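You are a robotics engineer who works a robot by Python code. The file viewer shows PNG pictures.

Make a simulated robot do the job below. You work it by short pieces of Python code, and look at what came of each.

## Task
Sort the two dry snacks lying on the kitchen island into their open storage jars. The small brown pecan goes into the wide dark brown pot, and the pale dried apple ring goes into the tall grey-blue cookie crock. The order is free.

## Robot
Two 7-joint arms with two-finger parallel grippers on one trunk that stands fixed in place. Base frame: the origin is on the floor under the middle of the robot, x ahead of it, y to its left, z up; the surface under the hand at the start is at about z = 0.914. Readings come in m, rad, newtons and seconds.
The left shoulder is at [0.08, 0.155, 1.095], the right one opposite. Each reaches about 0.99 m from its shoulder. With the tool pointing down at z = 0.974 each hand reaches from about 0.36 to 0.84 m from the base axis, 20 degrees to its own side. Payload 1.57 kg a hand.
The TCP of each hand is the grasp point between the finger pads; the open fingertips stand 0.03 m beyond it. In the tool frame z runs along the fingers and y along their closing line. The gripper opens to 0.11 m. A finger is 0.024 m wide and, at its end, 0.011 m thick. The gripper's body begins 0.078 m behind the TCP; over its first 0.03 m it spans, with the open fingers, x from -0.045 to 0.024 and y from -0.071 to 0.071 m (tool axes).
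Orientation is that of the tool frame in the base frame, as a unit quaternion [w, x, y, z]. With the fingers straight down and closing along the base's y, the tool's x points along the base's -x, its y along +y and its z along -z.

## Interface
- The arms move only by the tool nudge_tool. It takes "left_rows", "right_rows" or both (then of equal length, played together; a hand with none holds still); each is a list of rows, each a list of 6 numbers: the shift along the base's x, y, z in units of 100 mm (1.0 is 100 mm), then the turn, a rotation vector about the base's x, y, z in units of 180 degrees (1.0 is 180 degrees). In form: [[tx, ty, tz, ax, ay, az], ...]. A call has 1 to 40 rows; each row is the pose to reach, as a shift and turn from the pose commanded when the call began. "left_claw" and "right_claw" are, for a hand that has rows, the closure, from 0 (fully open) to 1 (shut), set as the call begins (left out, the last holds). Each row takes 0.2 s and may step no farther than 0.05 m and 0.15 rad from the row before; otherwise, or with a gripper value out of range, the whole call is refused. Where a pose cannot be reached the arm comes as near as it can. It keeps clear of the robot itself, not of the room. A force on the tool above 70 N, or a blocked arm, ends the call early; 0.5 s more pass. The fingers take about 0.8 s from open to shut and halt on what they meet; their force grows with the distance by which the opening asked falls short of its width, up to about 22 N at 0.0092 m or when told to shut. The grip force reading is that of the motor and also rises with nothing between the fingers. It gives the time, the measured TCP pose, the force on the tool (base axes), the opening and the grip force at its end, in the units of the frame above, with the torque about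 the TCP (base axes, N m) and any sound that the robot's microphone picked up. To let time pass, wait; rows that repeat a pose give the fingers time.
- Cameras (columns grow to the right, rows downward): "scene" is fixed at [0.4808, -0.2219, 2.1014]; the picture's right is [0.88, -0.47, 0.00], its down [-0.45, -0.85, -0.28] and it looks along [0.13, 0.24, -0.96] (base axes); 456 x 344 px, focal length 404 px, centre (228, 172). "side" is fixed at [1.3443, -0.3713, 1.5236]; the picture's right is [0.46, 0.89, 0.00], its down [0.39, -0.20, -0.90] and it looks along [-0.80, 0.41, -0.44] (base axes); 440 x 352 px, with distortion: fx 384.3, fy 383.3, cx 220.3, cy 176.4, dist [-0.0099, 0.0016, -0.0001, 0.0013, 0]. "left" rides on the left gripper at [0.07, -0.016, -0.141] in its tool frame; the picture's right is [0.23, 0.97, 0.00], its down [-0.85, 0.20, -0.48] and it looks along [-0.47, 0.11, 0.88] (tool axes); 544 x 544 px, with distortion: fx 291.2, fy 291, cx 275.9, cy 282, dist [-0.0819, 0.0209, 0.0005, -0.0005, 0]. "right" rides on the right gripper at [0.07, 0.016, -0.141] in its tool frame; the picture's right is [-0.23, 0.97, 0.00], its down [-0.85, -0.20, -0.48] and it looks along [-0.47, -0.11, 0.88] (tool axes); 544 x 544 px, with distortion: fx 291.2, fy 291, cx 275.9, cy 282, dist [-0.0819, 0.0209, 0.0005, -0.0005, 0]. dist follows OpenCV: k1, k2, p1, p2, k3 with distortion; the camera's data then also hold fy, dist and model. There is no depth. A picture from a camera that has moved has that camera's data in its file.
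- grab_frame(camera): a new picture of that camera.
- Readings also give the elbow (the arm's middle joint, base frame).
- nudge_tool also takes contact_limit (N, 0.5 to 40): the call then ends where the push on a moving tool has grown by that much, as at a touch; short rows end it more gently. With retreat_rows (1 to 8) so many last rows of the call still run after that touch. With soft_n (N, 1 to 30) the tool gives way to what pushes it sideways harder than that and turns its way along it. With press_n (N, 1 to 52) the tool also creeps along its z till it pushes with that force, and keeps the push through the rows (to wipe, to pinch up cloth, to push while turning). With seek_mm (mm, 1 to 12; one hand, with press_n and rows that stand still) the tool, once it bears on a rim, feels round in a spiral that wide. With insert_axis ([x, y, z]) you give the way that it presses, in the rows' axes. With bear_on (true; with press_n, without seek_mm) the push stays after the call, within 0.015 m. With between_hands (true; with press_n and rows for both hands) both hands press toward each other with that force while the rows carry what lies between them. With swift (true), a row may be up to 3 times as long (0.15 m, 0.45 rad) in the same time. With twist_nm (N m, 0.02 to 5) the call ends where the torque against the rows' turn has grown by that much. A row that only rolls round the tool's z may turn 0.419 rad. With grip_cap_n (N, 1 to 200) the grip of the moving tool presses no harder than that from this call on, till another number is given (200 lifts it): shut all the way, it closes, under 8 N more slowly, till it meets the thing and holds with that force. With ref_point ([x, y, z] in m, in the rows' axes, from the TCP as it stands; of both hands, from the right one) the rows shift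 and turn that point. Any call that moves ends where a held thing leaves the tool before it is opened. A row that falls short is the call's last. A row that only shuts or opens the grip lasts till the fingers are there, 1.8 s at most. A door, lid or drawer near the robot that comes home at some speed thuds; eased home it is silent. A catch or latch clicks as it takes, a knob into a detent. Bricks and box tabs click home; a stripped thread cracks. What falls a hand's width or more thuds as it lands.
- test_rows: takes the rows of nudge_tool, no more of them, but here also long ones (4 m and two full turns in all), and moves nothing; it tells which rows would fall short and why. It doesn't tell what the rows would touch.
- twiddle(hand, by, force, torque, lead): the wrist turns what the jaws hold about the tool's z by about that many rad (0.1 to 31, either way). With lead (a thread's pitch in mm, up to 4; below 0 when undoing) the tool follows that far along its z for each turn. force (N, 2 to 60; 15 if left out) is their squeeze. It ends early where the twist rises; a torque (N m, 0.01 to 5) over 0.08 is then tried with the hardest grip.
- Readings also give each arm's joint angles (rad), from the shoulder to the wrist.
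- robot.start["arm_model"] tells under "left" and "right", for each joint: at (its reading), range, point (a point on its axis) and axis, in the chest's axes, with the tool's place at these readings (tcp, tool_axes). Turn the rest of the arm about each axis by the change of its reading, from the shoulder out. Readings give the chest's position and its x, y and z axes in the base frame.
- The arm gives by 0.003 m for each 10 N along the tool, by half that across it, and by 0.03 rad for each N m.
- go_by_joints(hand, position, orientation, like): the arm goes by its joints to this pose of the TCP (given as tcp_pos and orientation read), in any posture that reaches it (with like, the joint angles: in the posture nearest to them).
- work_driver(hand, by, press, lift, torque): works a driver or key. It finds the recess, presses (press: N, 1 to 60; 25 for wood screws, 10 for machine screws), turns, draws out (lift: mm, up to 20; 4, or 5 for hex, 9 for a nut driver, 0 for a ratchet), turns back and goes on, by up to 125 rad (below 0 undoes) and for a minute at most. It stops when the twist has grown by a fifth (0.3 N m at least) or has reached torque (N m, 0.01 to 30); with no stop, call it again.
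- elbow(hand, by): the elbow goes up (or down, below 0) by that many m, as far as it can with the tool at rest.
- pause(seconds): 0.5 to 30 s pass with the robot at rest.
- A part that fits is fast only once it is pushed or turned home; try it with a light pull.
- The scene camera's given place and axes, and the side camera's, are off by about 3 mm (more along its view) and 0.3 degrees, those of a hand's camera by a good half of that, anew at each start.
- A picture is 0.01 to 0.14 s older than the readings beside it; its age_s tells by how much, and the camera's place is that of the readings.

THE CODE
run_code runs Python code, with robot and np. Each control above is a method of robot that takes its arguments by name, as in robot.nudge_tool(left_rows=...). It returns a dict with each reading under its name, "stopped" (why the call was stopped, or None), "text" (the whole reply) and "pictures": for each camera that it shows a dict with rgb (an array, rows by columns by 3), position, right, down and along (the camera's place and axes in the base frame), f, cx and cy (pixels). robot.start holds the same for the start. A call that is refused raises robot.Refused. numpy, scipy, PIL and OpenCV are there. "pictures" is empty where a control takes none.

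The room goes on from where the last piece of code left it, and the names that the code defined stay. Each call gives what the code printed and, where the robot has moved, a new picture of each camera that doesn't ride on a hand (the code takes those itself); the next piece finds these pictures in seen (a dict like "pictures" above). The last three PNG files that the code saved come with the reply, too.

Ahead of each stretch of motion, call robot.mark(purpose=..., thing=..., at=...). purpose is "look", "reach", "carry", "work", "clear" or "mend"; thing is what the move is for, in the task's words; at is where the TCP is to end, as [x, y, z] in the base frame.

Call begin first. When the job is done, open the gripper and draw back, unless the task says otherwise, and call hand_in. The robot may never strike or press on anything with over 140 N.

Request:
begin()

```text
The code runs in /workdir/runs/start0.
time_s: 0.0
left_tcp_pos: [0.4218, 0.1049, 1.3995]
left_orientation: [-0.001, 0.0, 1.0, 0.0]
left_force: [0.4, 0.0, 0.7]
left_ft_torque: [0.01, 0.0, -0.02]
left_gripper_width: 0.1098
left_grip_force: 0.1
left_joint angles: [-0.36, 0.014, 0.024, 1.257, -0.159, 1.927, 0.332]
left_elbow: [0.1216, 0.2033, 1.4811]
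right_tcp_pos: [0.4607, -0.2275, 1.344]
right_orientation: [0.0, -0.001, 1.0, 0.0]
right_force: [-0.3, 0.6, 0.0]
right_ft_torque: [-0.01, 0.01, -0.02]
right_gripper_width: 0.1101
right_grip_force: 0.0
right_joint angles: [-0.051, 0.014, -0.03, 1.356, -0.162, 1.772, -0.012]
right_elbow: [0.1235, -0.2171, 1.4828]
chest position: [0.0837, 0.0005, 1.0952]
chest axes: [[1.0, 0.0, -0.0023], [0.0, 1.0, 0.0002], [0.0023, -0.0002, 1.0]]
at 0 s; pictures: scene, side
```

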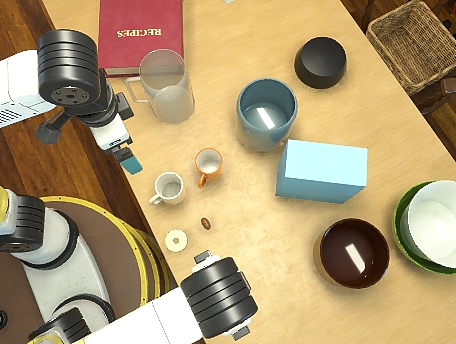

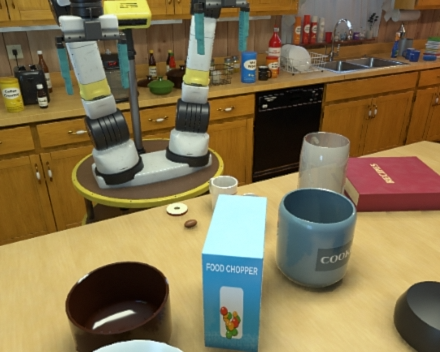

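```python
import cv2, numpy as np
from PIL import Image
print(robot.start.keys())
P={}
for c in ['scene','side','left','right']:
    r=robot.grab_frame(camera=c)
    p=r['pictures'][c]; P[c]=p
    print(c,{k:v for k,v in p.items() if k!='rgb'})
def save(p,name,s=2,box=None):
    im=Image.fromarray(p['rgb'])
    if box: im=im.crop(box)
    im.resize((int(im.width*s),int(im.height*s)),Image.BICUBIC).save(name)
save(P['scene'],'scene.png',3);save(P['right'],'right.png',2);save(P['left'],'left.png',2)
print(robot.start['arm_model'])
```

```text
dict_keys(['stopped', 'text', 'time_s', 'left_tcp_pos', 'left_orientation', 'left_force', 'left_ft_torque', 'left_gripper_width', 'left_grip_force', 'left_joint angles', 'left_elbow', 'right_tcp_pos', 'right_orientation', 'right_force', 'right_ft_torque', 'right_gripper_width', 'right_grip_force', 'right_joint angles', 'right_elbow', 'chest position', 'chest axes', 'pictures', 'arm_model'])
scene {'position': array([ 0.4808, -0.2219,  2.1014]), 'right': array([ 0.8841, -0.4674,  0.    ]), 'down': array([-0.4492, -0.8496, -0.2764]), 'along': array([ 0.1292,  0.2444, -0.961 ]), 'f': 404.5, 'cx': 228.0, 'cy': 172.0, 'age_s': 0.097}
side {'position': array([ 1.3443, -0.3713,  1.5236]), 'right': array([0.4568, 0.8896, 0.    ]), 'down': array([ 0.3941, -0.2024, -0.8965]), 'along': array([-0.7975,  0.4095, -0.4431]), 'f': 384.3, 'cx': 220.3, 'cy': 176.4, 'fy': 383.3, 'dist': array([-0.0099,  0.0016, -0.0001,  0.0013,  0.    ]), 'model': 'radial', 'age_s': 0.105}
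left {'position': array([0.3505, 0.0881, 1.5382]), 'right': array([-2.266e-01,  9.740e-01, -6.000e-04]), 'down': array([0.856 , 0.1995, 0.4769]), 'along': array([ 0.4646,  0.1075, -0.8789]), 'f': 291.2, 'cx': 275.9, 'cy': 282.0, 'fy': 291.0, 'dist': array([-0.0819,  0.0209,  0.0005, -0.0005,  0.    ]), 'model': 'radial', 'age_s': 0.1}
right {'position': array([ 0.39  , -0.2102,  1.4866]), 'right': array([2.287e-01, 9.735e-01, 4.000e-04]), 'down': array([ 0.8554, -0.2012,  0.4774]), 'along': array([ 0.4648, -0.1088, -0.8787]), 'f': 291.2, 'cx': 275.9, 'cy': 282.0, 'fy': 291.0, 'dist': array([-0.0819,  0.0209,  0.0005, -0.0005,  0.    ]), 'model': 'radial', 'age_s': 0.116}
{'left': {'at': [-0.36006, 0.01326, 0.02391, 1.25594, -0.15917, 1.92754, 0.33214], 'range': [[-2.25147, 2.25147], [-1.46608, 2.05949], [-2.56563, 2.56563], [0.03491, 2.56563], [-2.86234, 2.86234], [-2.00713, 2.00713], [-3.00197, 3.00197]], 'point': [[-0.0022, 0.1313, -0.1478], [-0.0025, 0.1552, 0.0003], [-0.0013, 0.1734, 0.1165], [0.0372, 0.2016, 0.3896], [0.125, 0.1777, 0.4644], [0.3342, 0.1055, 0.5477], [0.3344, 0.1055, 0.4777]], 'axis': [[-0.0023, 0.1595, 0.9872], [0.3526, 0.9239, -0.1485], [-0.0102, -0.1549, -0.9879], [0.3748, 0.9153, -0.1474], [-0.8846, 0.3055, -0.3523], [0.3261, 0.9453, 0.001], [-0.0035, 0.0002, 1.0]], 'slides': [False, False, False, False, False, False, False], 'tcp': [0.335, 0.1055, 0.3047], 'tool_axes': [[-1.0, 0.0001, -0.0035], [0.0001, 1.0, -0.0002], [0.0035, -0.0002, -1.0]]}, 'right': {'at': [-0.05114, 0.01361, -0.03019, 1.35525, -0.16284, 1.77203, -0.01187], 'range': [[-2.25147, 2.25147], [-1.46608, 2.05949], [-2.56563, 2.56563], [0.03491, 2.56563], [-2.86234, 2.86234], [-2.00713, 2.00713], [-3.00197, 3.00197]], 'point': [[-0.0022, -0.1309, -0.1478], [-0.0025, -0.1548, 0.0003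], [-0.0012, -0.1734, 0.1165], [0.0405, -0.216, 0.3872], [0.1416, -0.2235, 0.4471], [0.3732, -0.2262, 0.4952], [0.3734, -0.2262, 0.4252]], 'axis': [[0.0023, 0.1591, -0.9873], [-0.0515, 0.986, 0.1588], [0.0114, -0.1584, 0.9873], [-0.0213, 0.9871, 0.1586], [0.979, -0.0116, 0.2034], [0.0119, 0.9999, -0.0002], [0.0035, -0.0002, -1.0]], 'slides': [False, False, False, False, False, False, False], 'tcp': [0.374, -0.2263, 0.2522], 'tool_axes': [[-1.0, 0.0, -0.0035], [0.0, 1.0, -0.0002], [0.0035, -0.0002, -1.0]]}}
at 0 s; pictures: scene.png, right.png, left.png
```

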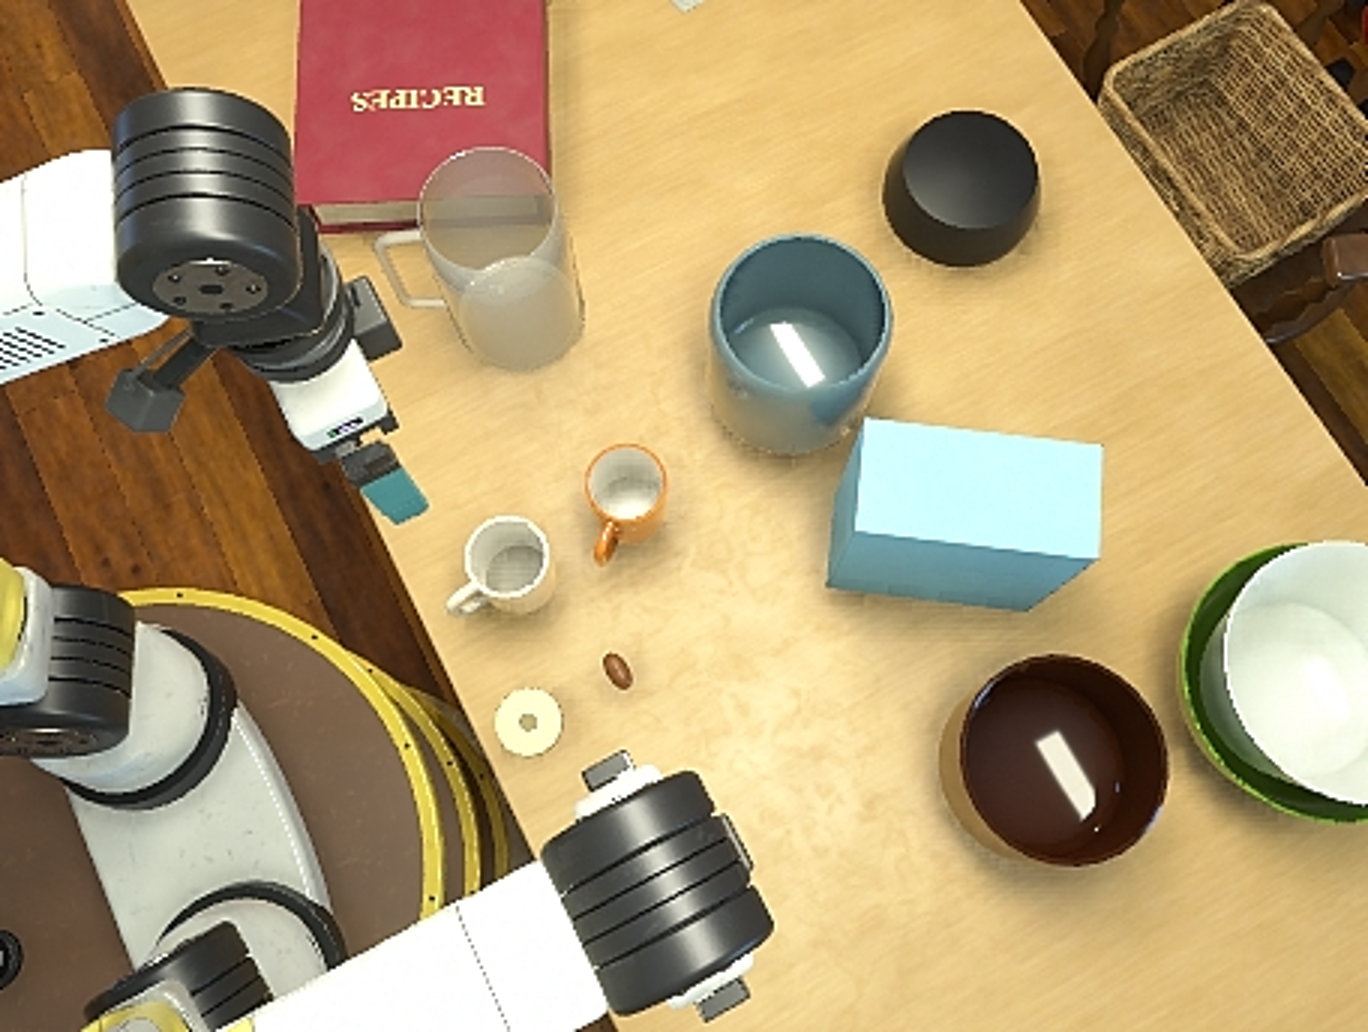

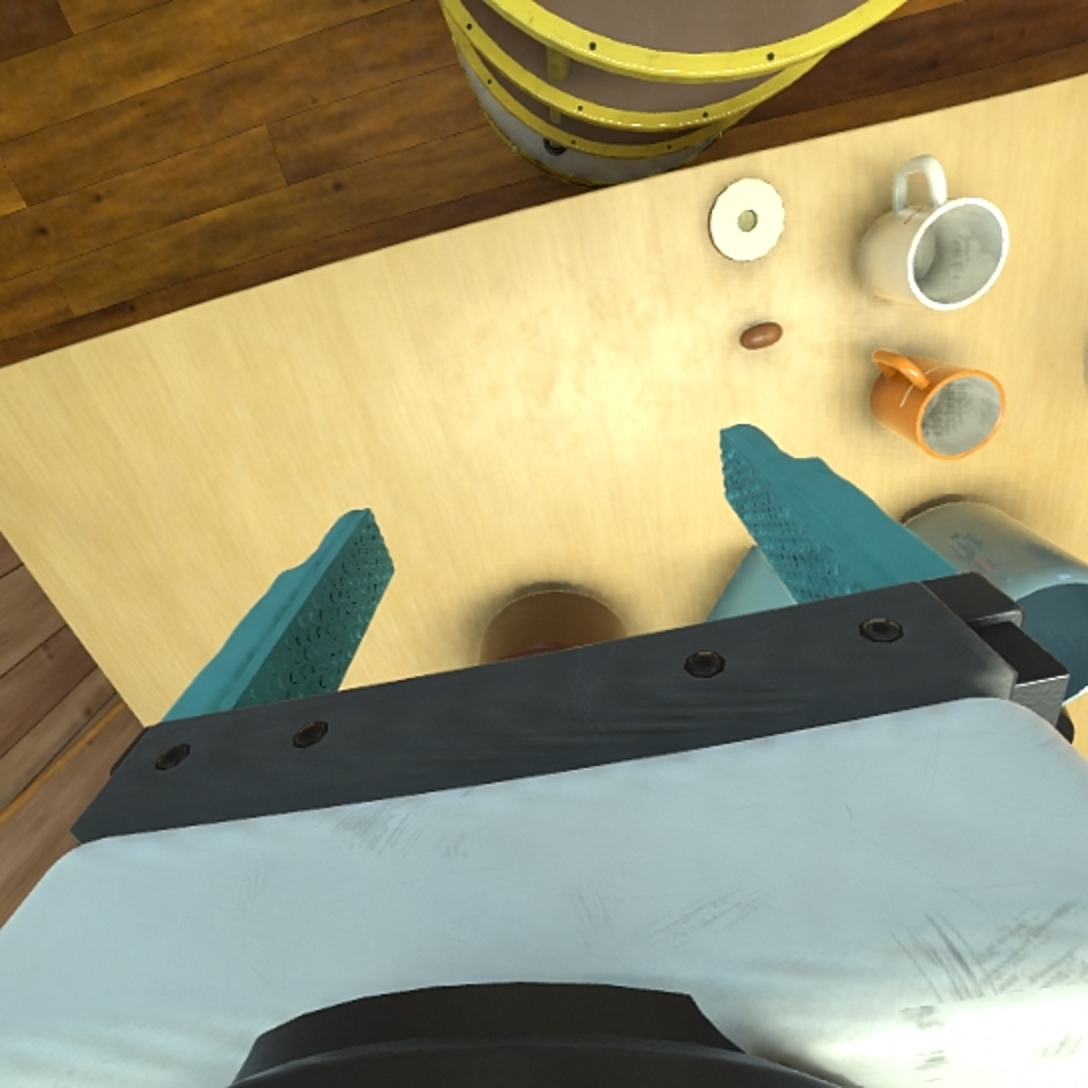

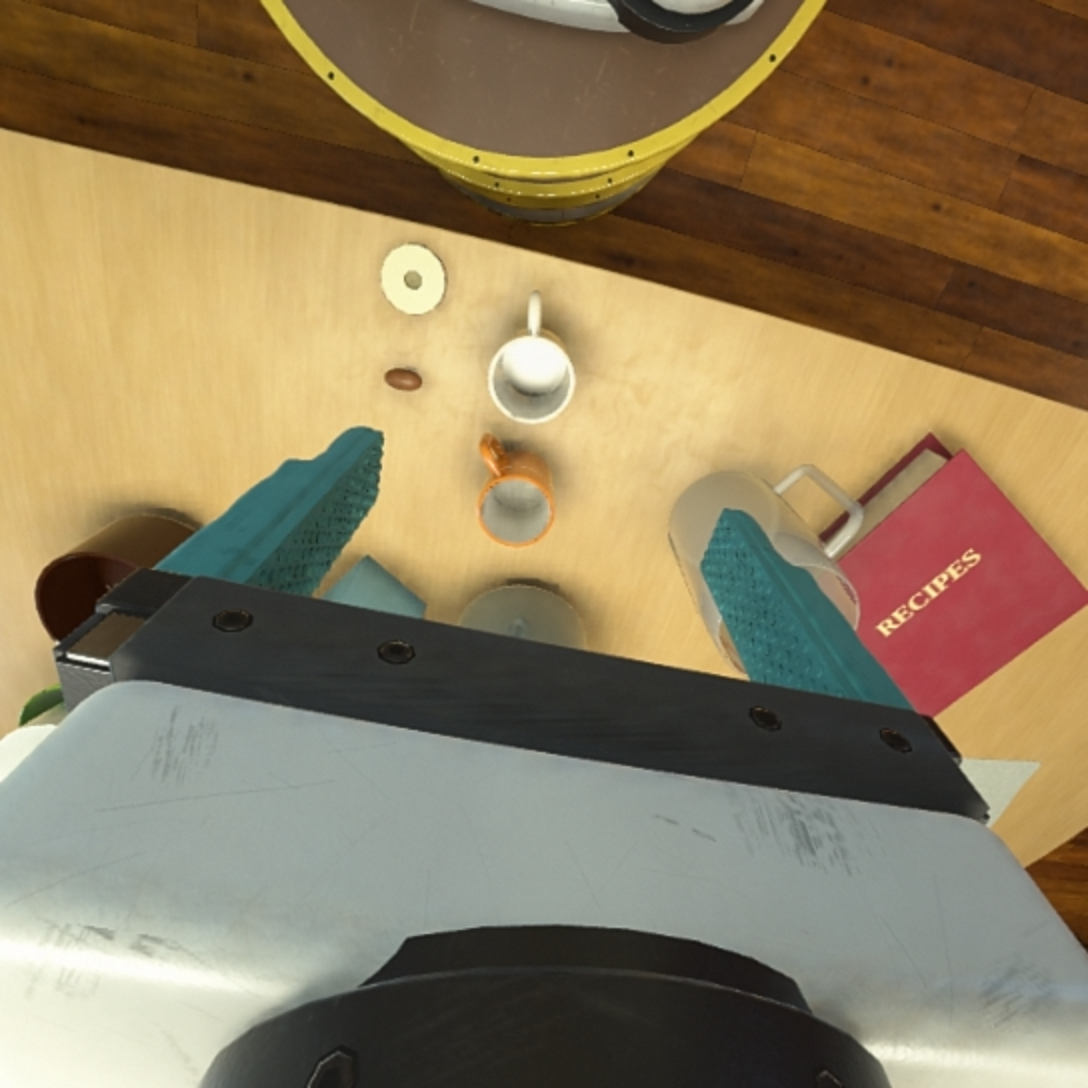

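```python
def ray(p,u,v):
    K=np.array([[p['f'],0,p['cx']],[0,p.get('fy',p['f']),p['cy']],[0,0,1.]])
    d=p.get('dist',np.zeros(5))
    x,y=cv2.undistortPointsIter(np.array([[[u,v]]],float),K,np.array(d,float),None,None,(3,100,1e-9))[0,0]
    r=np.array(p['right'])*x+np.array(p['down'])*y+np.array(p['along'])
    return np.array(p['position']),r/np.linalg.norm(r)
def onz(p,u,v,z):
    o,r=ray(p,u,v); return o+r*(z-o[2])/r[2]
def proj(p,X):
    X=np.atleast_2d(X)-p['position']
    c=np.stack([X@p['right'],X@p['down'],X@p['along']],1)
    K=np.array([[p['f'],0,p['cx']],[0,p.get('fy',p['f']),p['cy']],[0,0,1.]])
    return cv2.projectPoints(c,np.zeros(3),np.zeros(3),K,np.array(p.get('dist',np.zeros(5)),float))[0][:,0]
def tri(obs):
    A=np.zeros((3,3));b=np.zeros(3)
    for p,u,v in obs:
        o,r=ray(p,u,v);M=np.eye(3)-np.outer(r,r);A+=M;b+=M@o
    X=np.linalg.solve(A,b)
    return X,[np.round(proj(p,X)[0]-[u,v],1) for p,u,v in obs]
np.set_printoptions(precision=4,suppress=True)
ring=[(P['scene'],528/3-.5,722/3-.5),(P['right'],747/2-.5,220/2-.5),(P['left'],413/2-.5,279/2-.5),(P['side'],176.5,208.5)]
pec=[(P['scene'],618/3-.5,670/3-.5),(P['right'],761/2-.5,335/2-.5),(P['left'],403/2-.5,379/2-.5),(P['side'],190.5,223.5)]
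print(tri(ring));print(tri(pec))
for o in ring: print(onz(*o,0.92))
for o in pec: print(onz(*o,0.92))
save(P['side'],'side.png',3)
def crops(obs,name,h=25,s=10):
    ims=[Image.fromarray(p['rgb']).crop((int(u)-h,int(v)-h,int(u)+h,int(v)+h)).resize((2*h*s,2*h*s),Image.BICUBIC) for p,u,v in obs]
    W=Image.new('RGB',(2*h*s*2,2*h*s*((len(ims)+1)//2)))
    for i,m in enumerate(ims): W.paste(m,((i%2)*2*h*s,(i//2)*2*h*s))
    W.save(name)
crops(ring,'ring.png');crops(pec,'pec.png')
```

```text
(array([ 0.4024, -0.0372,  0.9251]), [array([-1.5,  2.4]), array([2.7, 2. ]), array([0.8, 1.9]), array([-0.5,  0.4])])
(array([ 0.5003, -0.0338,  0.9269]), [array([-1.8,  2.8]), array([2.6, 2. ]), array([1.1, 2.2]), array([-0.7,  0.6])])
[ 0.409  -0.0321  0.92  ]
[ 0.3984 -0.04    0.92  ]
[ 0.3998 -0.0403  0.92  ]
[ 0.3932 -0.0323  0.92  ]
[ 0.5088 -0.0278  0.92  ]
[ 0.4969 -0.0362  0.92  ]
[ 0.4978 -0.0382  0.92  ]
[ 0.4885 -0.027   0.92  ]
at 0 s; pictures: side.png, ring.png, pec.png
```

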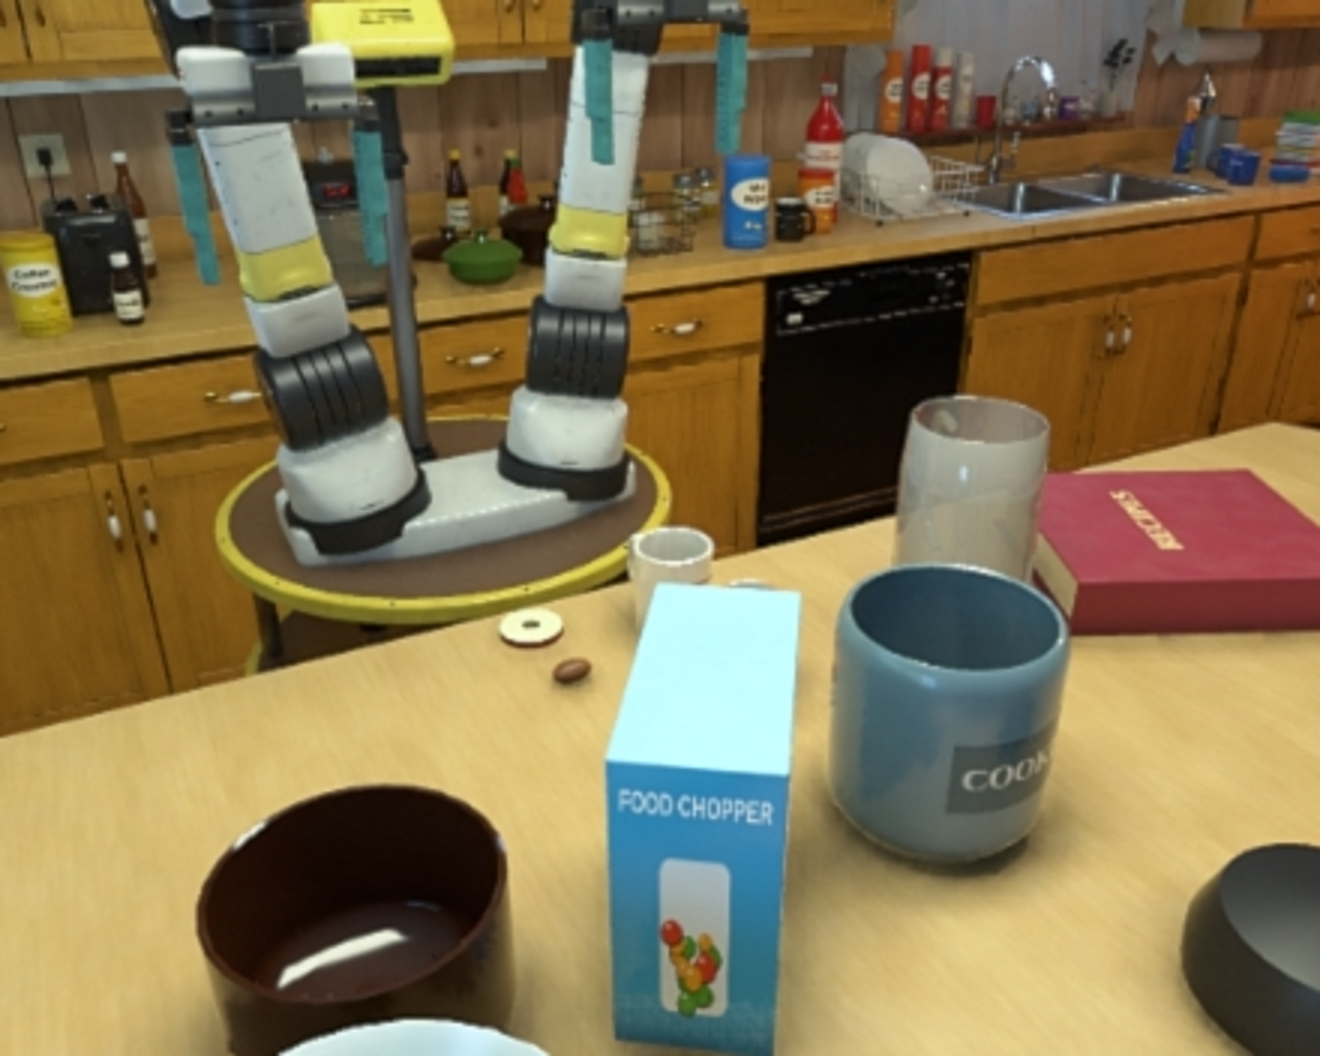

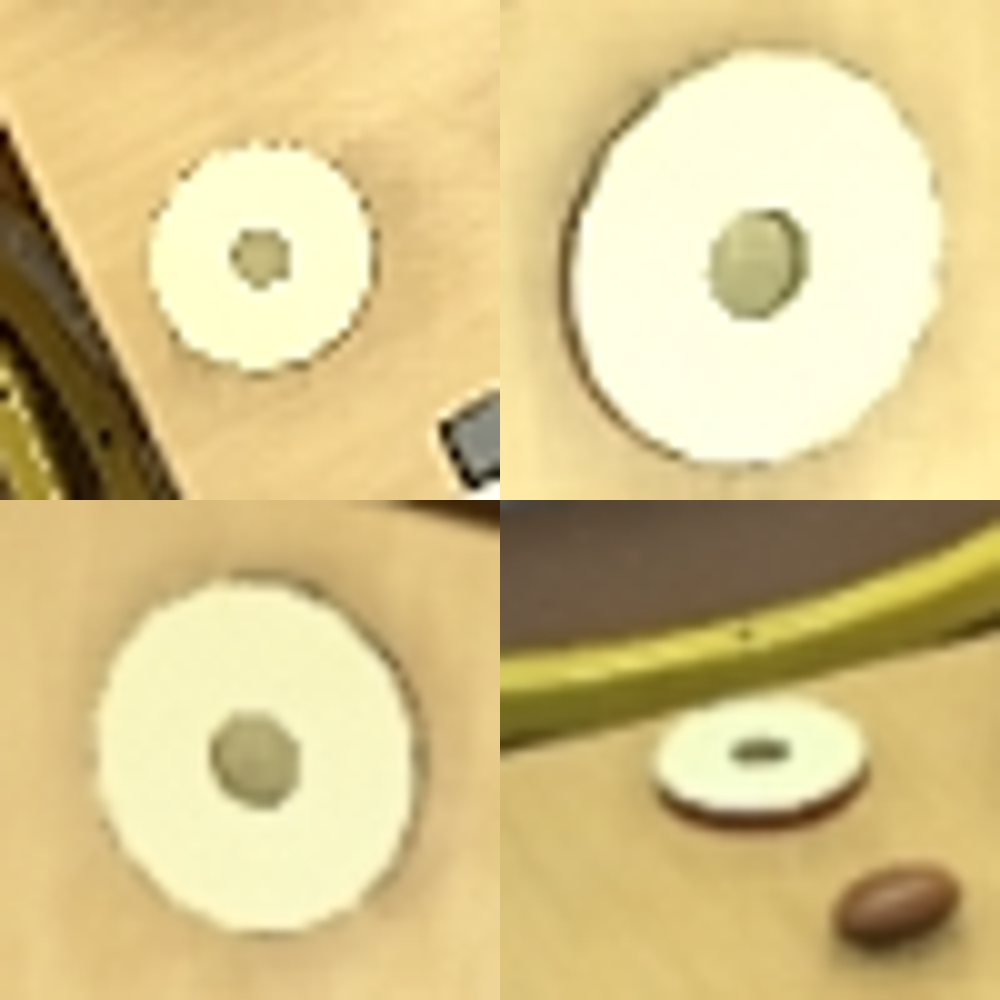

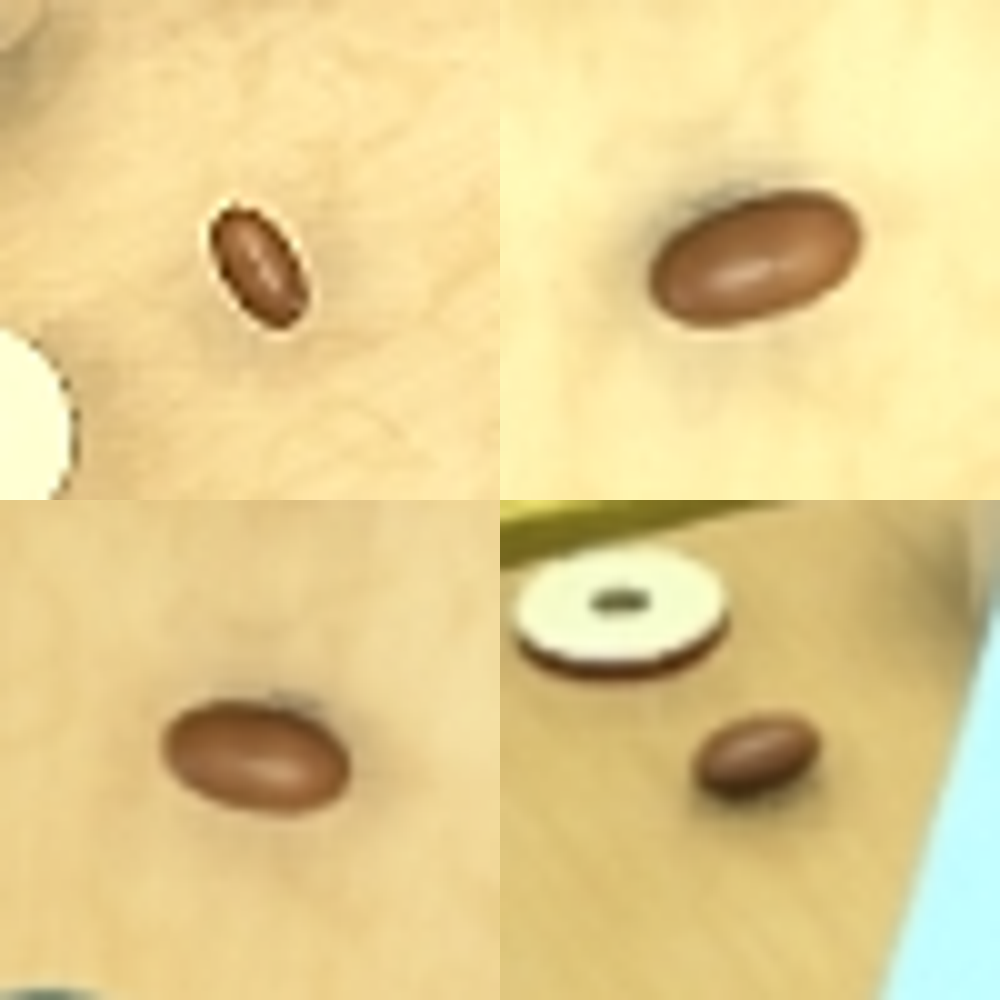

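```python
from scipy.optimize import least_squares
def S(c,u,v,s): return (P[c],(u+.5)/s-.5,(v+.5)/s-.5)
def fitcirc(obs,x0):
    def f(x): return [np.linalg.norm(onz(p,u,v,x[2])[:2]-x[:2])-x[3] for p,u,v in obs]
    r=least_squares(f,x0); return r.x,np.abs(r.fun).max()
crock=[S('scene',*a,3) for a in [(800,236),(716,312),(888,312),(803,391),(742,256),(862,258),(742,368),(864,368)]]+[S('side',*a,3) for a in [(846,610),(1065,625),(950,567),(960,668),(880,650),(1030,655),(1020,580)]]
print('crock',fitcirc(crock,[.75,.1,1.1,.08]))
pot=[S('scene',*a,3) for a in [(1063,656),(959,760),(1168,762),(1064,866)]]+[S('side',*a,3) for a in [(199,915),(507,865),(380,785),(320,1003),(260,825),(450,960)]]
print('pot',fitcirc(pot,[.75,-.3,1.0,.08]))
mug=[S('scene',*a,3) for a in [(507,516),(464,557),(550,557),(507,599)]]+[S('right',*a,2) for a in [(907,262),(1009,240),(968,197),(945,309)]]+[S('left',*a,2) for a in [(488,378),(576,378),(532,423),(532,335)]]
print('mug',fitcirc(mug,[.45,.1,1.0,.04]))
mug2=[S('scene',*a,3) for a in [(627,444),(585,484),(668,484),(627,525)]]+[S('right',*a,2) for a in [(915,420),(1005,405),(965,370),(950,459)]]+[S('left',*a,2) for a in [(478,510),(554,510),(516,547),(516,474)]]
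print('mug2',fitcirc(mug2,[.55,.1,1.0,.04]))
jug=[S('scene',*a,3) for a in [(490,147),(418,215),(558,212),(488,282)]]+[S('side',*a,3) for a in [(910,415),(1050,422),(980,397),(980,443)]]
print('jug',fitcirc(jug,[.55,.3,1.1,.05]))
for a,b in [((865,419),(800,592)),((1103,445),(790,773)),((1099,559),(609,760)),((849,530),(656,584))]:
    print('box',tri([S('scene',*a,3),S('side',*b,3)]))
# snacks outlines
def blob(p,u,v,fn,h=40):
    rgb=p['rgb'].astype(float); m=fn(rgb).astype(np.uint8)
    n,l=cv2.connectedComponents(m); k=l[int(round(v)),int(round(u))]
    assert k>0
    cs,_=cv2.findContours((l==k).astype(np.uint8),cv2.RETR_EXTERNAL,cv2.CHAIN_APPROX_NONE)
    return max(cs,key=len)[:,0]
for p,u,v in pec[:3]:
    c=blob(p,u+2,v+2,lambda r:(r[...,1]<165))
    W=np.array([onz(p,a,b,0.924)[:2] for a,b in c]);print(cv2.fitEllipse((W*1000).astype(np.float32)))
for p,u,v in ring[:3]:
    print(p['rgb'][int(v)+7,int(u)+5],p['rgb'][int(v)+27,int(u)+5])
for a in [(72,270),(442,240),(280,50),(235,465)]:
    p,u,v=ring[1];print(onz(p,int(u)-25+a[0]/10-.5,int(v)-25+a[1]/10-.5,0.921))
```

```text
crock (array([0.7976, 0.1511, 1.0983, 0.0765]), np.float64(0.00867479651620734))
pot (array([ 0.8093, -0.2959,  1.0426,  0.0881]), np.float64(0.0016696106356194201))
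mug (array([0.4573, 0.0974, 0.9999, 0.04  ]), np.float64(0.006589022037840446))
mug2 (array([0.5899, 0.1104, 0.9944, 0.0402]), np.float64(0.006943307779900064))
jug (array([0.5858, 0.3502, 1.1426, 0.0635]), np.float64(0.004362164236341379))
box (array([0.7828, 0.0247, 1.1416]), [array([0.1, 1. ]), array([ 1.2, -0.4])])
box (array([ 0.9461, -0.0888,  1.144 ]), [array([0.1, 1.1]), array([ 1.7, -0.5])])
box (array([ 0.8908, -0.1685,  1.1419]), [array([0.2, 0.6]), array([ 0.9, -0.2])])
box (array([ 0.7232, -0.0532,  1.1382]), [array([0.2, 1.4]), array([ 1.6, -0.4])])
((508.01068115234375, -29.41391372680664), (19.967517852783203, 38.56056594848633), 3.409681558609009)
((496.58587646484375, -37.88591003417969), (22.43962287902832, 38.928043365478516), 179.4692840576172)
((496.7189025878906, -36.051334381103516), (23.632776260375977, 39.340110778808594), 9.038690567016602)
[255 255 210] [236 205 138]
[255 255 228] [243 220 157]
[249 248 199] [230 203 141]
[ 0.3934 -0.0716  0.921 ]
[ 0.4019 -0.008   0.921 ]
[ 0.3675 -0.0329  0.921 ]
[ 0.4302 -0.047   0.921 ]
at 0 s; pictures: none, as the robot has not moved
```

```python
from scipy.spatial.transform import Rotation as R, Slerp
st=robot.start
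def pose(h,s=None):
    s=s or st
    q=s[h+'_orientation']; return np.array(s[h+'_tcp_pos']),R.from_quat([q[1],q[2],q[3],q[0]])
DOWN=R.from_quat([0,1,0,0])
def ori(yaw,lean=0,az=0):
    a=np.radians(az)
    return R.from_rotvec(np.radians(lean)*np.array([np.sin(a),-np.cos(a),0]))*R.from_euler('z',yaw,degrees=True)*DOWN
def row(h,p,r):
    p0,r0=pose(h)
    return list((np.array(p)-p0)*10)+list((r*r0.inv()).as_rotvec()/np.pi)
for yaw in (90,):
    rows=[row('right',p,ori(yaw)) for p in [(0.497,-0.037,1.02),(0.497,-0.037,0.946),(0.52,-0.07,1.08),(0.66,-0.27,1.12),(0.80,-0.30,1.11),(0.80,-0.30,0.96)]]
    print(robot.test_rows(right_rows=rows)['text'])
rows=[row('left',p,ori(0)) for p in [(0.40,-0.04,1.03),(0.40,-0.04,0.945),(0.42,-0.03,1.1),(0.65,0.13,1.2),(0.795,0.149,1.19),(0.795,0.149,1.02)]]
print(robot.test_rows(left_rows=rows)['text'])
save(P['side'],'a.png',6,(40,0,260,110))
save(P['side'],'b.png',8,(265,175,370,300))
save(P['scene'],'c.png',10,(225,65,310,160))
```

```text
right hand would fall short: row 5, 6 (row 5: the arm is stretched; short by 0.038 m and 0.0 rad; another posture of the arm reaches the last pose)
left hand would fall short: row 5, 6 (row 5: the arm is stretched; short by 0.053 m and 0.0 rad; another posture of the arm reaches the last pose)
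at 0 s; pictures: scene, side, a.png, b.png, c.png
```

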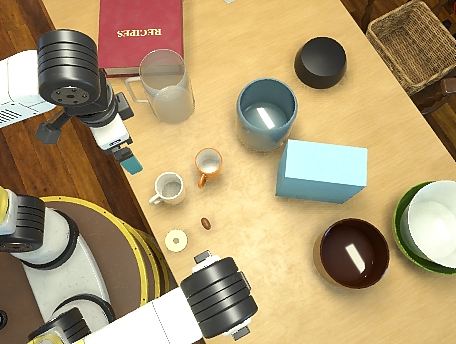

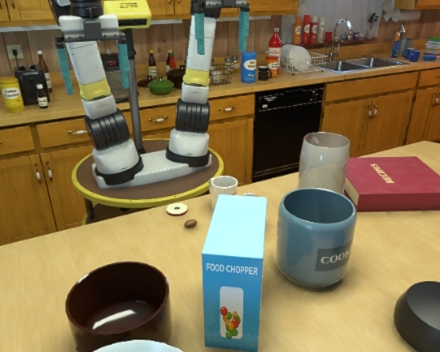

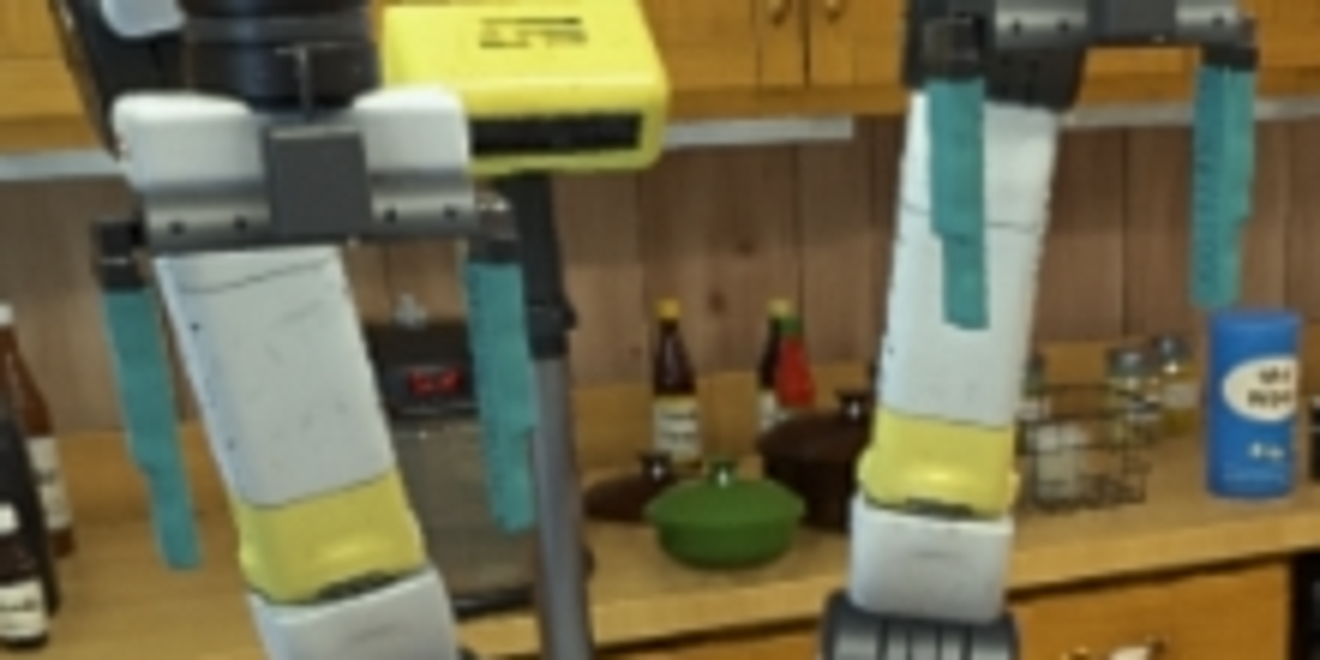

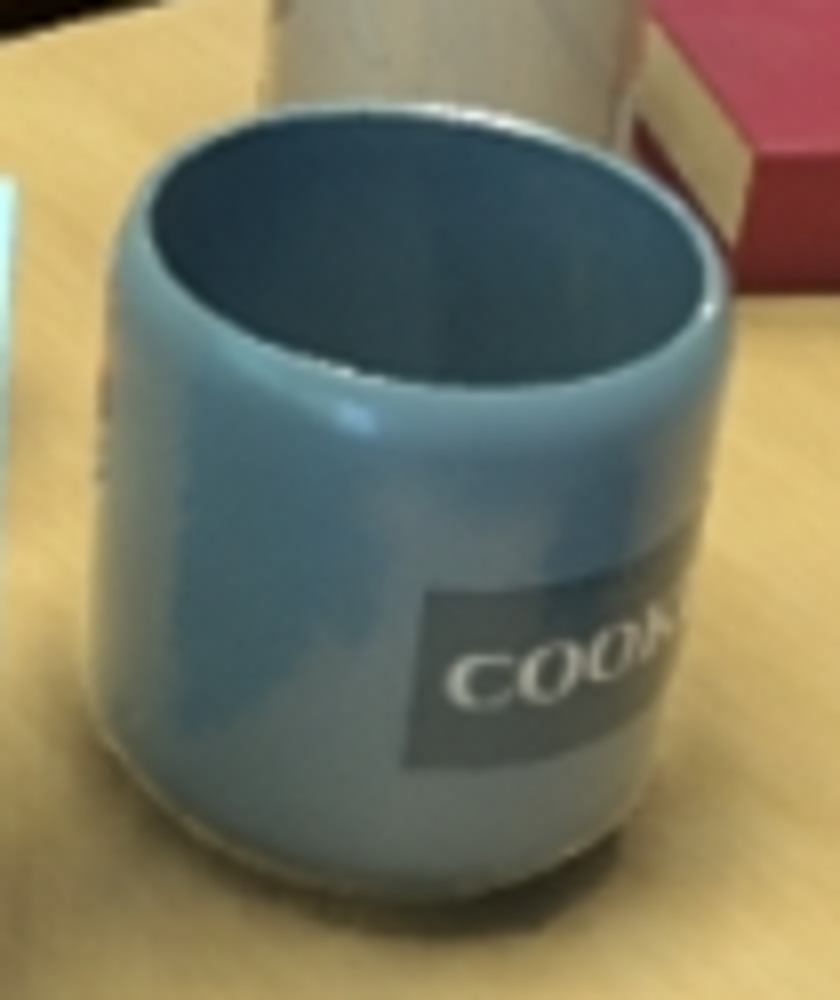

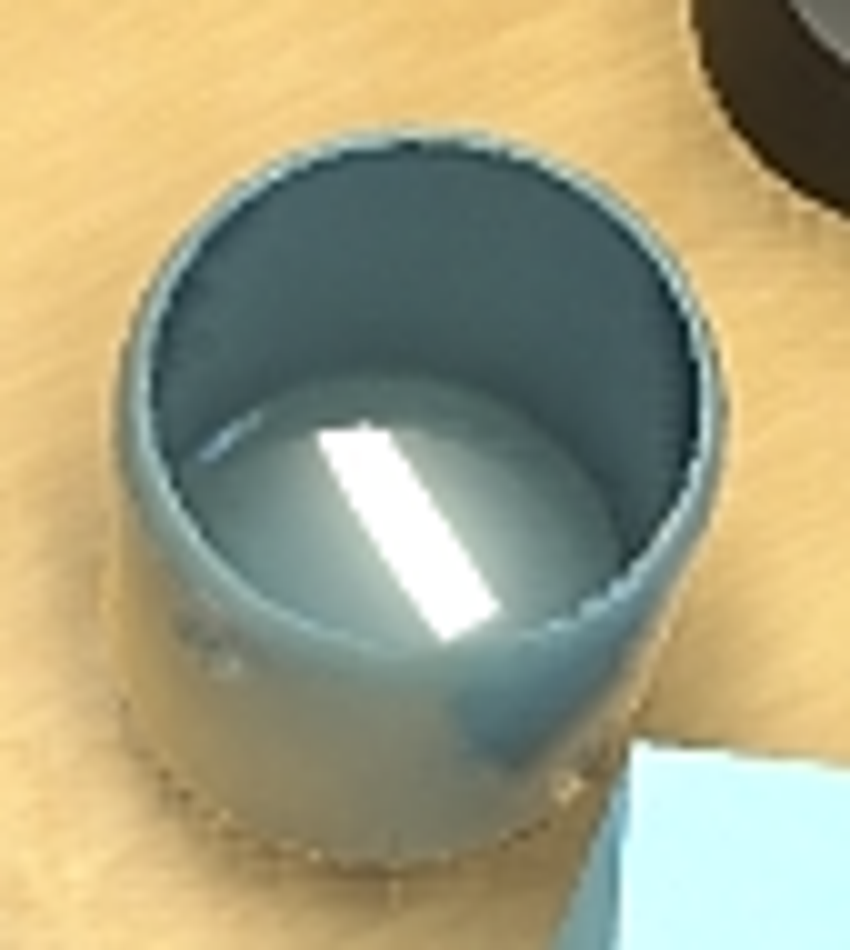

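```python
from scipy.interpolate import PchipInterpolator
def path(h,wps,step=0.04,astep=0.12,ramp=0.25):
    """flowing path through waypoints [(pos,rot),...] -> rows"""
    p0,r0=pose(h)
    Q=np.array([np.zeros(6)]+[np.r_[np.array(p)-p0,(r*r0.inv()).as_rotvec()] for p,r in wps])
    cost=lambda D: np.maximum(np.linalg.norm(D[:,:3],axis=1)/step,np.linalg.norm(D[:,3:],axis=1)/astep)
    t=np.r_[0,np.cumsum(cost(np.diff(Q,axis=0)))]
    f=PchipInterpolator(t,Q); tt=np.linspace(0,t[-1],1000); F=f(tt)
    s=np.r_[0,np.cumsum(cost(np.diff(F,axis=0)))]
    n=max(2,int(np.ceil(s[-1]))+2)
    v=np.minimum(1,np.minimum(np.arange(1,n+1),np.arange(n,0,-1))/3.); c=np.cumsum(v)/v.sum()*s[-1]
    G=f(np.interp(c,s,tt))
    return [list(map(float,np.r_[g[:3]*10,g[3:]/np.pi])) for g in G]
def show(h,rows):
    p0,_=pose(h)
    for r in rows: print(p0+np.array(r[:3])/10,np.round(np.array(r[3:])*180,1))
def move(h,rows,**k):
    global st
    if 'claw' in k: k[h+'_claw']=k.pop('claw')
    r=robot.nudge_tool(**{h+'_rows':rows},**k); st={**st,**r}
    print('stopped',r['stopped'],{x:r[h+'_'+x] for x in ['tcp_pos','orientation','force','gripper_width','grip_force']},r['time_s'])
    for l in r['text'].splitlines():
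        if 'sound' in l.lower() or 'thud' in l.lower(): print(l)
    return r
rows=[row('right',p,o) for p,o in [((0.497,-0.037,1.01),ori(92)),((0.497,-0.037,0.946),ori(92)),((0.51,-0.06,1.04),ori(92)),((0.66,-0.27,1.11),ori(85,10,-11)),((0.805,-0.305,1.11),ori(80,17,-11)),((0.812,-0.305,0.965),ori(80,9,-11))]]
print(robot.test_rows(right_rows=rows)['text'])
rows=[row('left',p,o) for p,o in [((0.40,-0.04,1.03),ori(0)),((0.40,-0.04,0.945),ori(0)),((0.42,-0.03,1.1),ori(0)),((0.65,0.13,1.18),ori(0,10)),((0.79,0.149,1.17),ori(0,15)),((0.79,0.149,1.025),ori(0,4))]]
print(robot.test_rows(left_rows=rows)['text'])
rows=path('right',[((0.492,-0.065,1.09),ori(80)),((0.497,-0.037,1.0),ori(92))])
show('right',rows);print(robot.test_rows(right_rows=rows)['text'])
```

```text
every row is in reach
every row is in reach
[ 0.4616 -0.2232  1.3416] [0.  0.  2.3]
[ 0.4633 -0.2145  1.3359] [0.  0.  6.9]
[ 0.4659 -0.2014  1.3253] [ 0.   0.  13.7]
[ 0.4686 -0.1881  1.3122] [ 0.   0.  20.6]
[ 0.4712 -0.1746  1.2964] [ 0.   0.  27.5]
[ 0.4739 -0.161   1.2779] [ 0.   0.  34.3]
[ 0.4766 -0.1471  1.2568] [ 0.   0.  41.2]
[ 0.4792 -0.1331  1.233 ] [ 0.   0.  48.1]
[ 0.482  -0.1189  1.2065] [ 0.   0.  54.9]
[ 0.4847 -0.1044  1.1775] [ 0.   0.  61.8]
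[ 0.4874 -0.0896  1.1461] [ 0.   0.  68.7]
[ 0.4902 -0.0747  1.1124] [ 0.   0.  75.5]
[ 0.493  -0.0597  1.0765] [ 0.   0.  82.2]
[ 0.4951 -0.0478  1.0384] [ 0.   0.  87.4]
[ 0.4964 -0.0406  1.0128] [ 0.   0.  90.4]
[ 0.497 -0.037  1.   ] [ 0.   0.  91.9]
every row is in reach
at 0 s; pictures: scene, side
```

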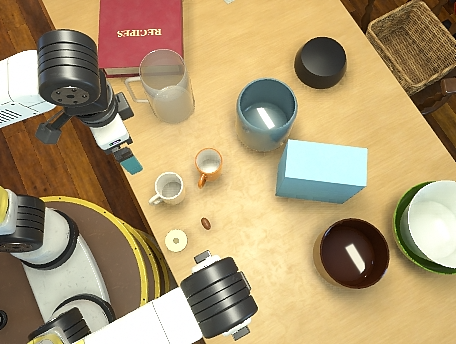

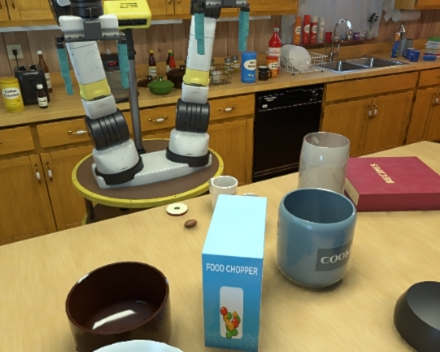

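```python
robot.mark(purpose='reach',thing='small brown pecan',at=[0.497,-0.037,0.947])
r=move('right',rows,claw=0.53)
p1=robot.grab_frame(camera='right')['pictures']['right'];save(p1,'right.png',2)
print(proj(p1,[0.497,-0.037,0.924]),proj(p1,[0.399,-0.04,0.921]))
```

```text
stopped None {'tcp_pos': [0.4955, -0.0364, 1.0018], 'orientation': [-0.001, 0.718, -0.696, 0.001], 'force': [0.0, -0.4, -0.1], 'gripper_width': 0.0514, 'grip_force': 0.1} 4.5
[[272.3118 225.7971]] [[397.1057 197.8155]]
at 4 s; pictures: scene, side, right.png
```

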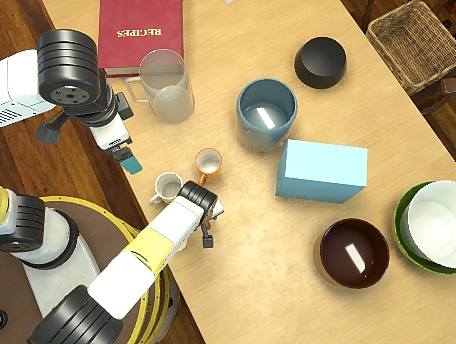

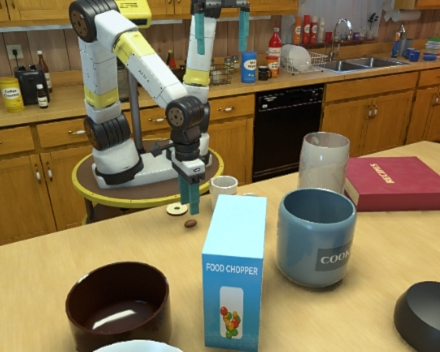

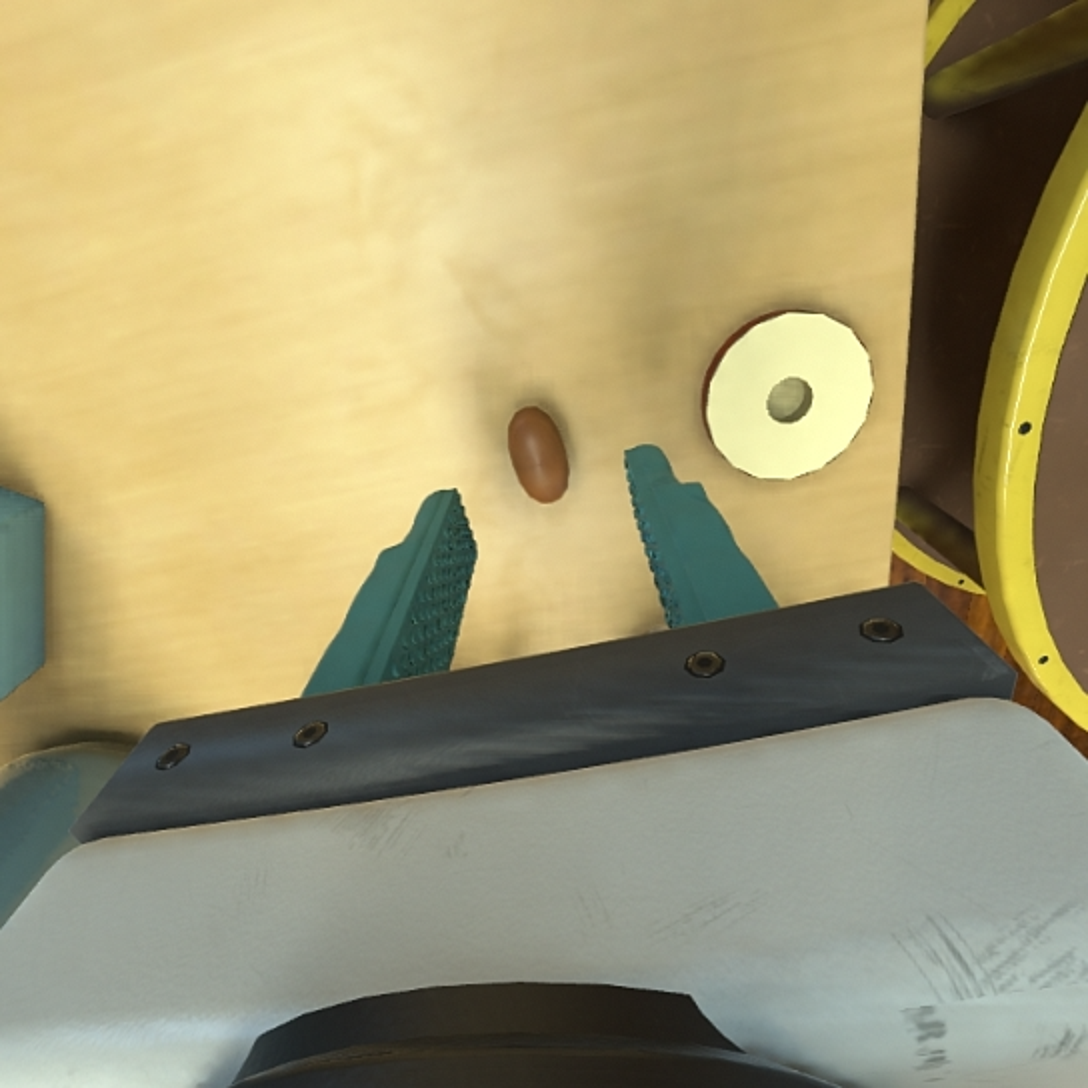

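```python
c=blob(p1,272,235,lambda r:(r[...,1]<0.66*r[...,0]))
W=np.array([onz(p1,a,b,0.924)[:2] for a,b in c]);print(cv2.fitEllipse((W*1000).astype(np.float32)), cv2.fitEllipse(c.astype(np.float32)))
print(tri([(p1,269,226.7)]+pec[1:3]));print(tri([(p1,394.3,199.5)]+ring[1:3]))
print(tri([(p1,269,226.7)]+pec[1:]));print(tri([(p1,394.3,199.5)]+ring[1:]))
p,r0=pose('right')
for sy in (-1,1):
    for sx in (-1,1):
        print(sy,sx,2*proj(p1,p+r0.apply([sx*.012,sy*.0257,.03]))+.5, proj(P['side'],p+r0.apply([sx*.012,sy*.0257,.03])))
for a in [(706,412),(874,385),(797,311),(778,479)]: print(onz(p1,a[0]/2,a[1]/2,0.921))
save(seen['side'],'a.png',10,(160,170,240,240))
save(p1,'b.png',6,(190,180,370,320))
```

```text
Traceback (most recent call last):
  File "code7", line 2, in <module>
    c=blob(p1,272,235,lambda r:(r[...,1]<0.66*r[...,0]))
  File "code3", line 23, in blob
    assert k>0
           ^^^
AssertionError
at 4 s; pictures: none, as the robot has not moved
```

```python
print(p1['rgb'][227,250:290:3])
c=blob(p1,262,226,lambda r:(r[...,1]<0.73*r[...,0]))
W=np.array([onz(p1,a,b,0.924)[:2] for a,b in c]);print(cv2.fitEllipse((W*1000).astype(np.float32)), cv2.fitEllipse(c.astype(np.float32)))
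print(tri([(p1,269,226.7)]+pec[1:3]));print(tri([(p1,394.3,199.5)]+ring[1:3]))
print(tri([(p1,269,226.7)]+pec[1:]));print(tri([(p1,394.3,199.5)]+ring[1:]))
p,r0=pose('right')
for sy in (-1,1):
    for sx in (-1,1):
        print(sy,sx,2*proj(p1,p+r0.apply([sx*.012,sy*.0257,.03]))+.5, proj(P['side'],p+r0.apply([sx*.012,sy*.0257,.03])))
for a in [(706,412),(874,385),(797,311),(778,479)]: print(onz(p1,a[0]/2,a[1]/2,0.921))
sd=robot.grab_frame(camera='side')['pictures']['side']
save(sd,'a.png',10,(160,170,240,240))
save(p1,'b.png',6,(190,180,370,320))
```

```text
[[193 173 123]
 [182 164 117]
 [116  81  43]
 [121  83  47]
 [129  93  57]
 [142 107  75]
 [152 118  86]
 [130  90  55]
 [124  85  48]
 [118  79  42]
 [108  73  37]
 [125 103  65]
 [155 139  96]
 [184 167 116]]
((499.91937255859375, -35.948158264160156), (20.070926666259766, 39.28163528442383), 2.193420171737671) ((268.74932861328125, 226.8996124267578), (25.57147216796875, 48.57912826538086), 164.8603057861328)
(array([ 0.4977, -0.0371,  0.9231]), [array([ 2.4, -1.2]), array([0.1, 0.7]), array([0.1, 0.3])])
(array([ 0.3996, -0.0396,  0.9196]), [array([ 1.3, -1.4]), array([0.2, 0.7]), array([ 0.4, -0. ])])
(array([ 0.4977, -0.0358,  0.9259]), [array([2.8, 1.5]), array([1.3, 0.7]), array([0.5, 0.7]), array([-1.7,  0.6])])
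(array([ 0.4   , -0.0387,  0.9233]), [array([2.6, 0.9]), array([1.4, 0.7]), array([0.4, 0.4]), array([-1.2,  0.6])])
-1 -1 [[480.7727 548.6142]] [[195.7062 213.027 ]]
-1 1 [[459.296  482.0599]] [[187.6546 215.3021]]
1 -1 [[634.2891 516.5898]] [[187.8015 204.6641]]
1 1 [[621.5367 446.0962]] [[179.9776 206.7729]]
[ 0.4331 -0.0398  0.921 ]
[ 0.368  -0.0387  0.921 ]
[ 0.3974 -0.0707  0.921 ]
[ 0.406  -0.0068  0.921 ]
at 4 s; pictures: a.png, b.png
```

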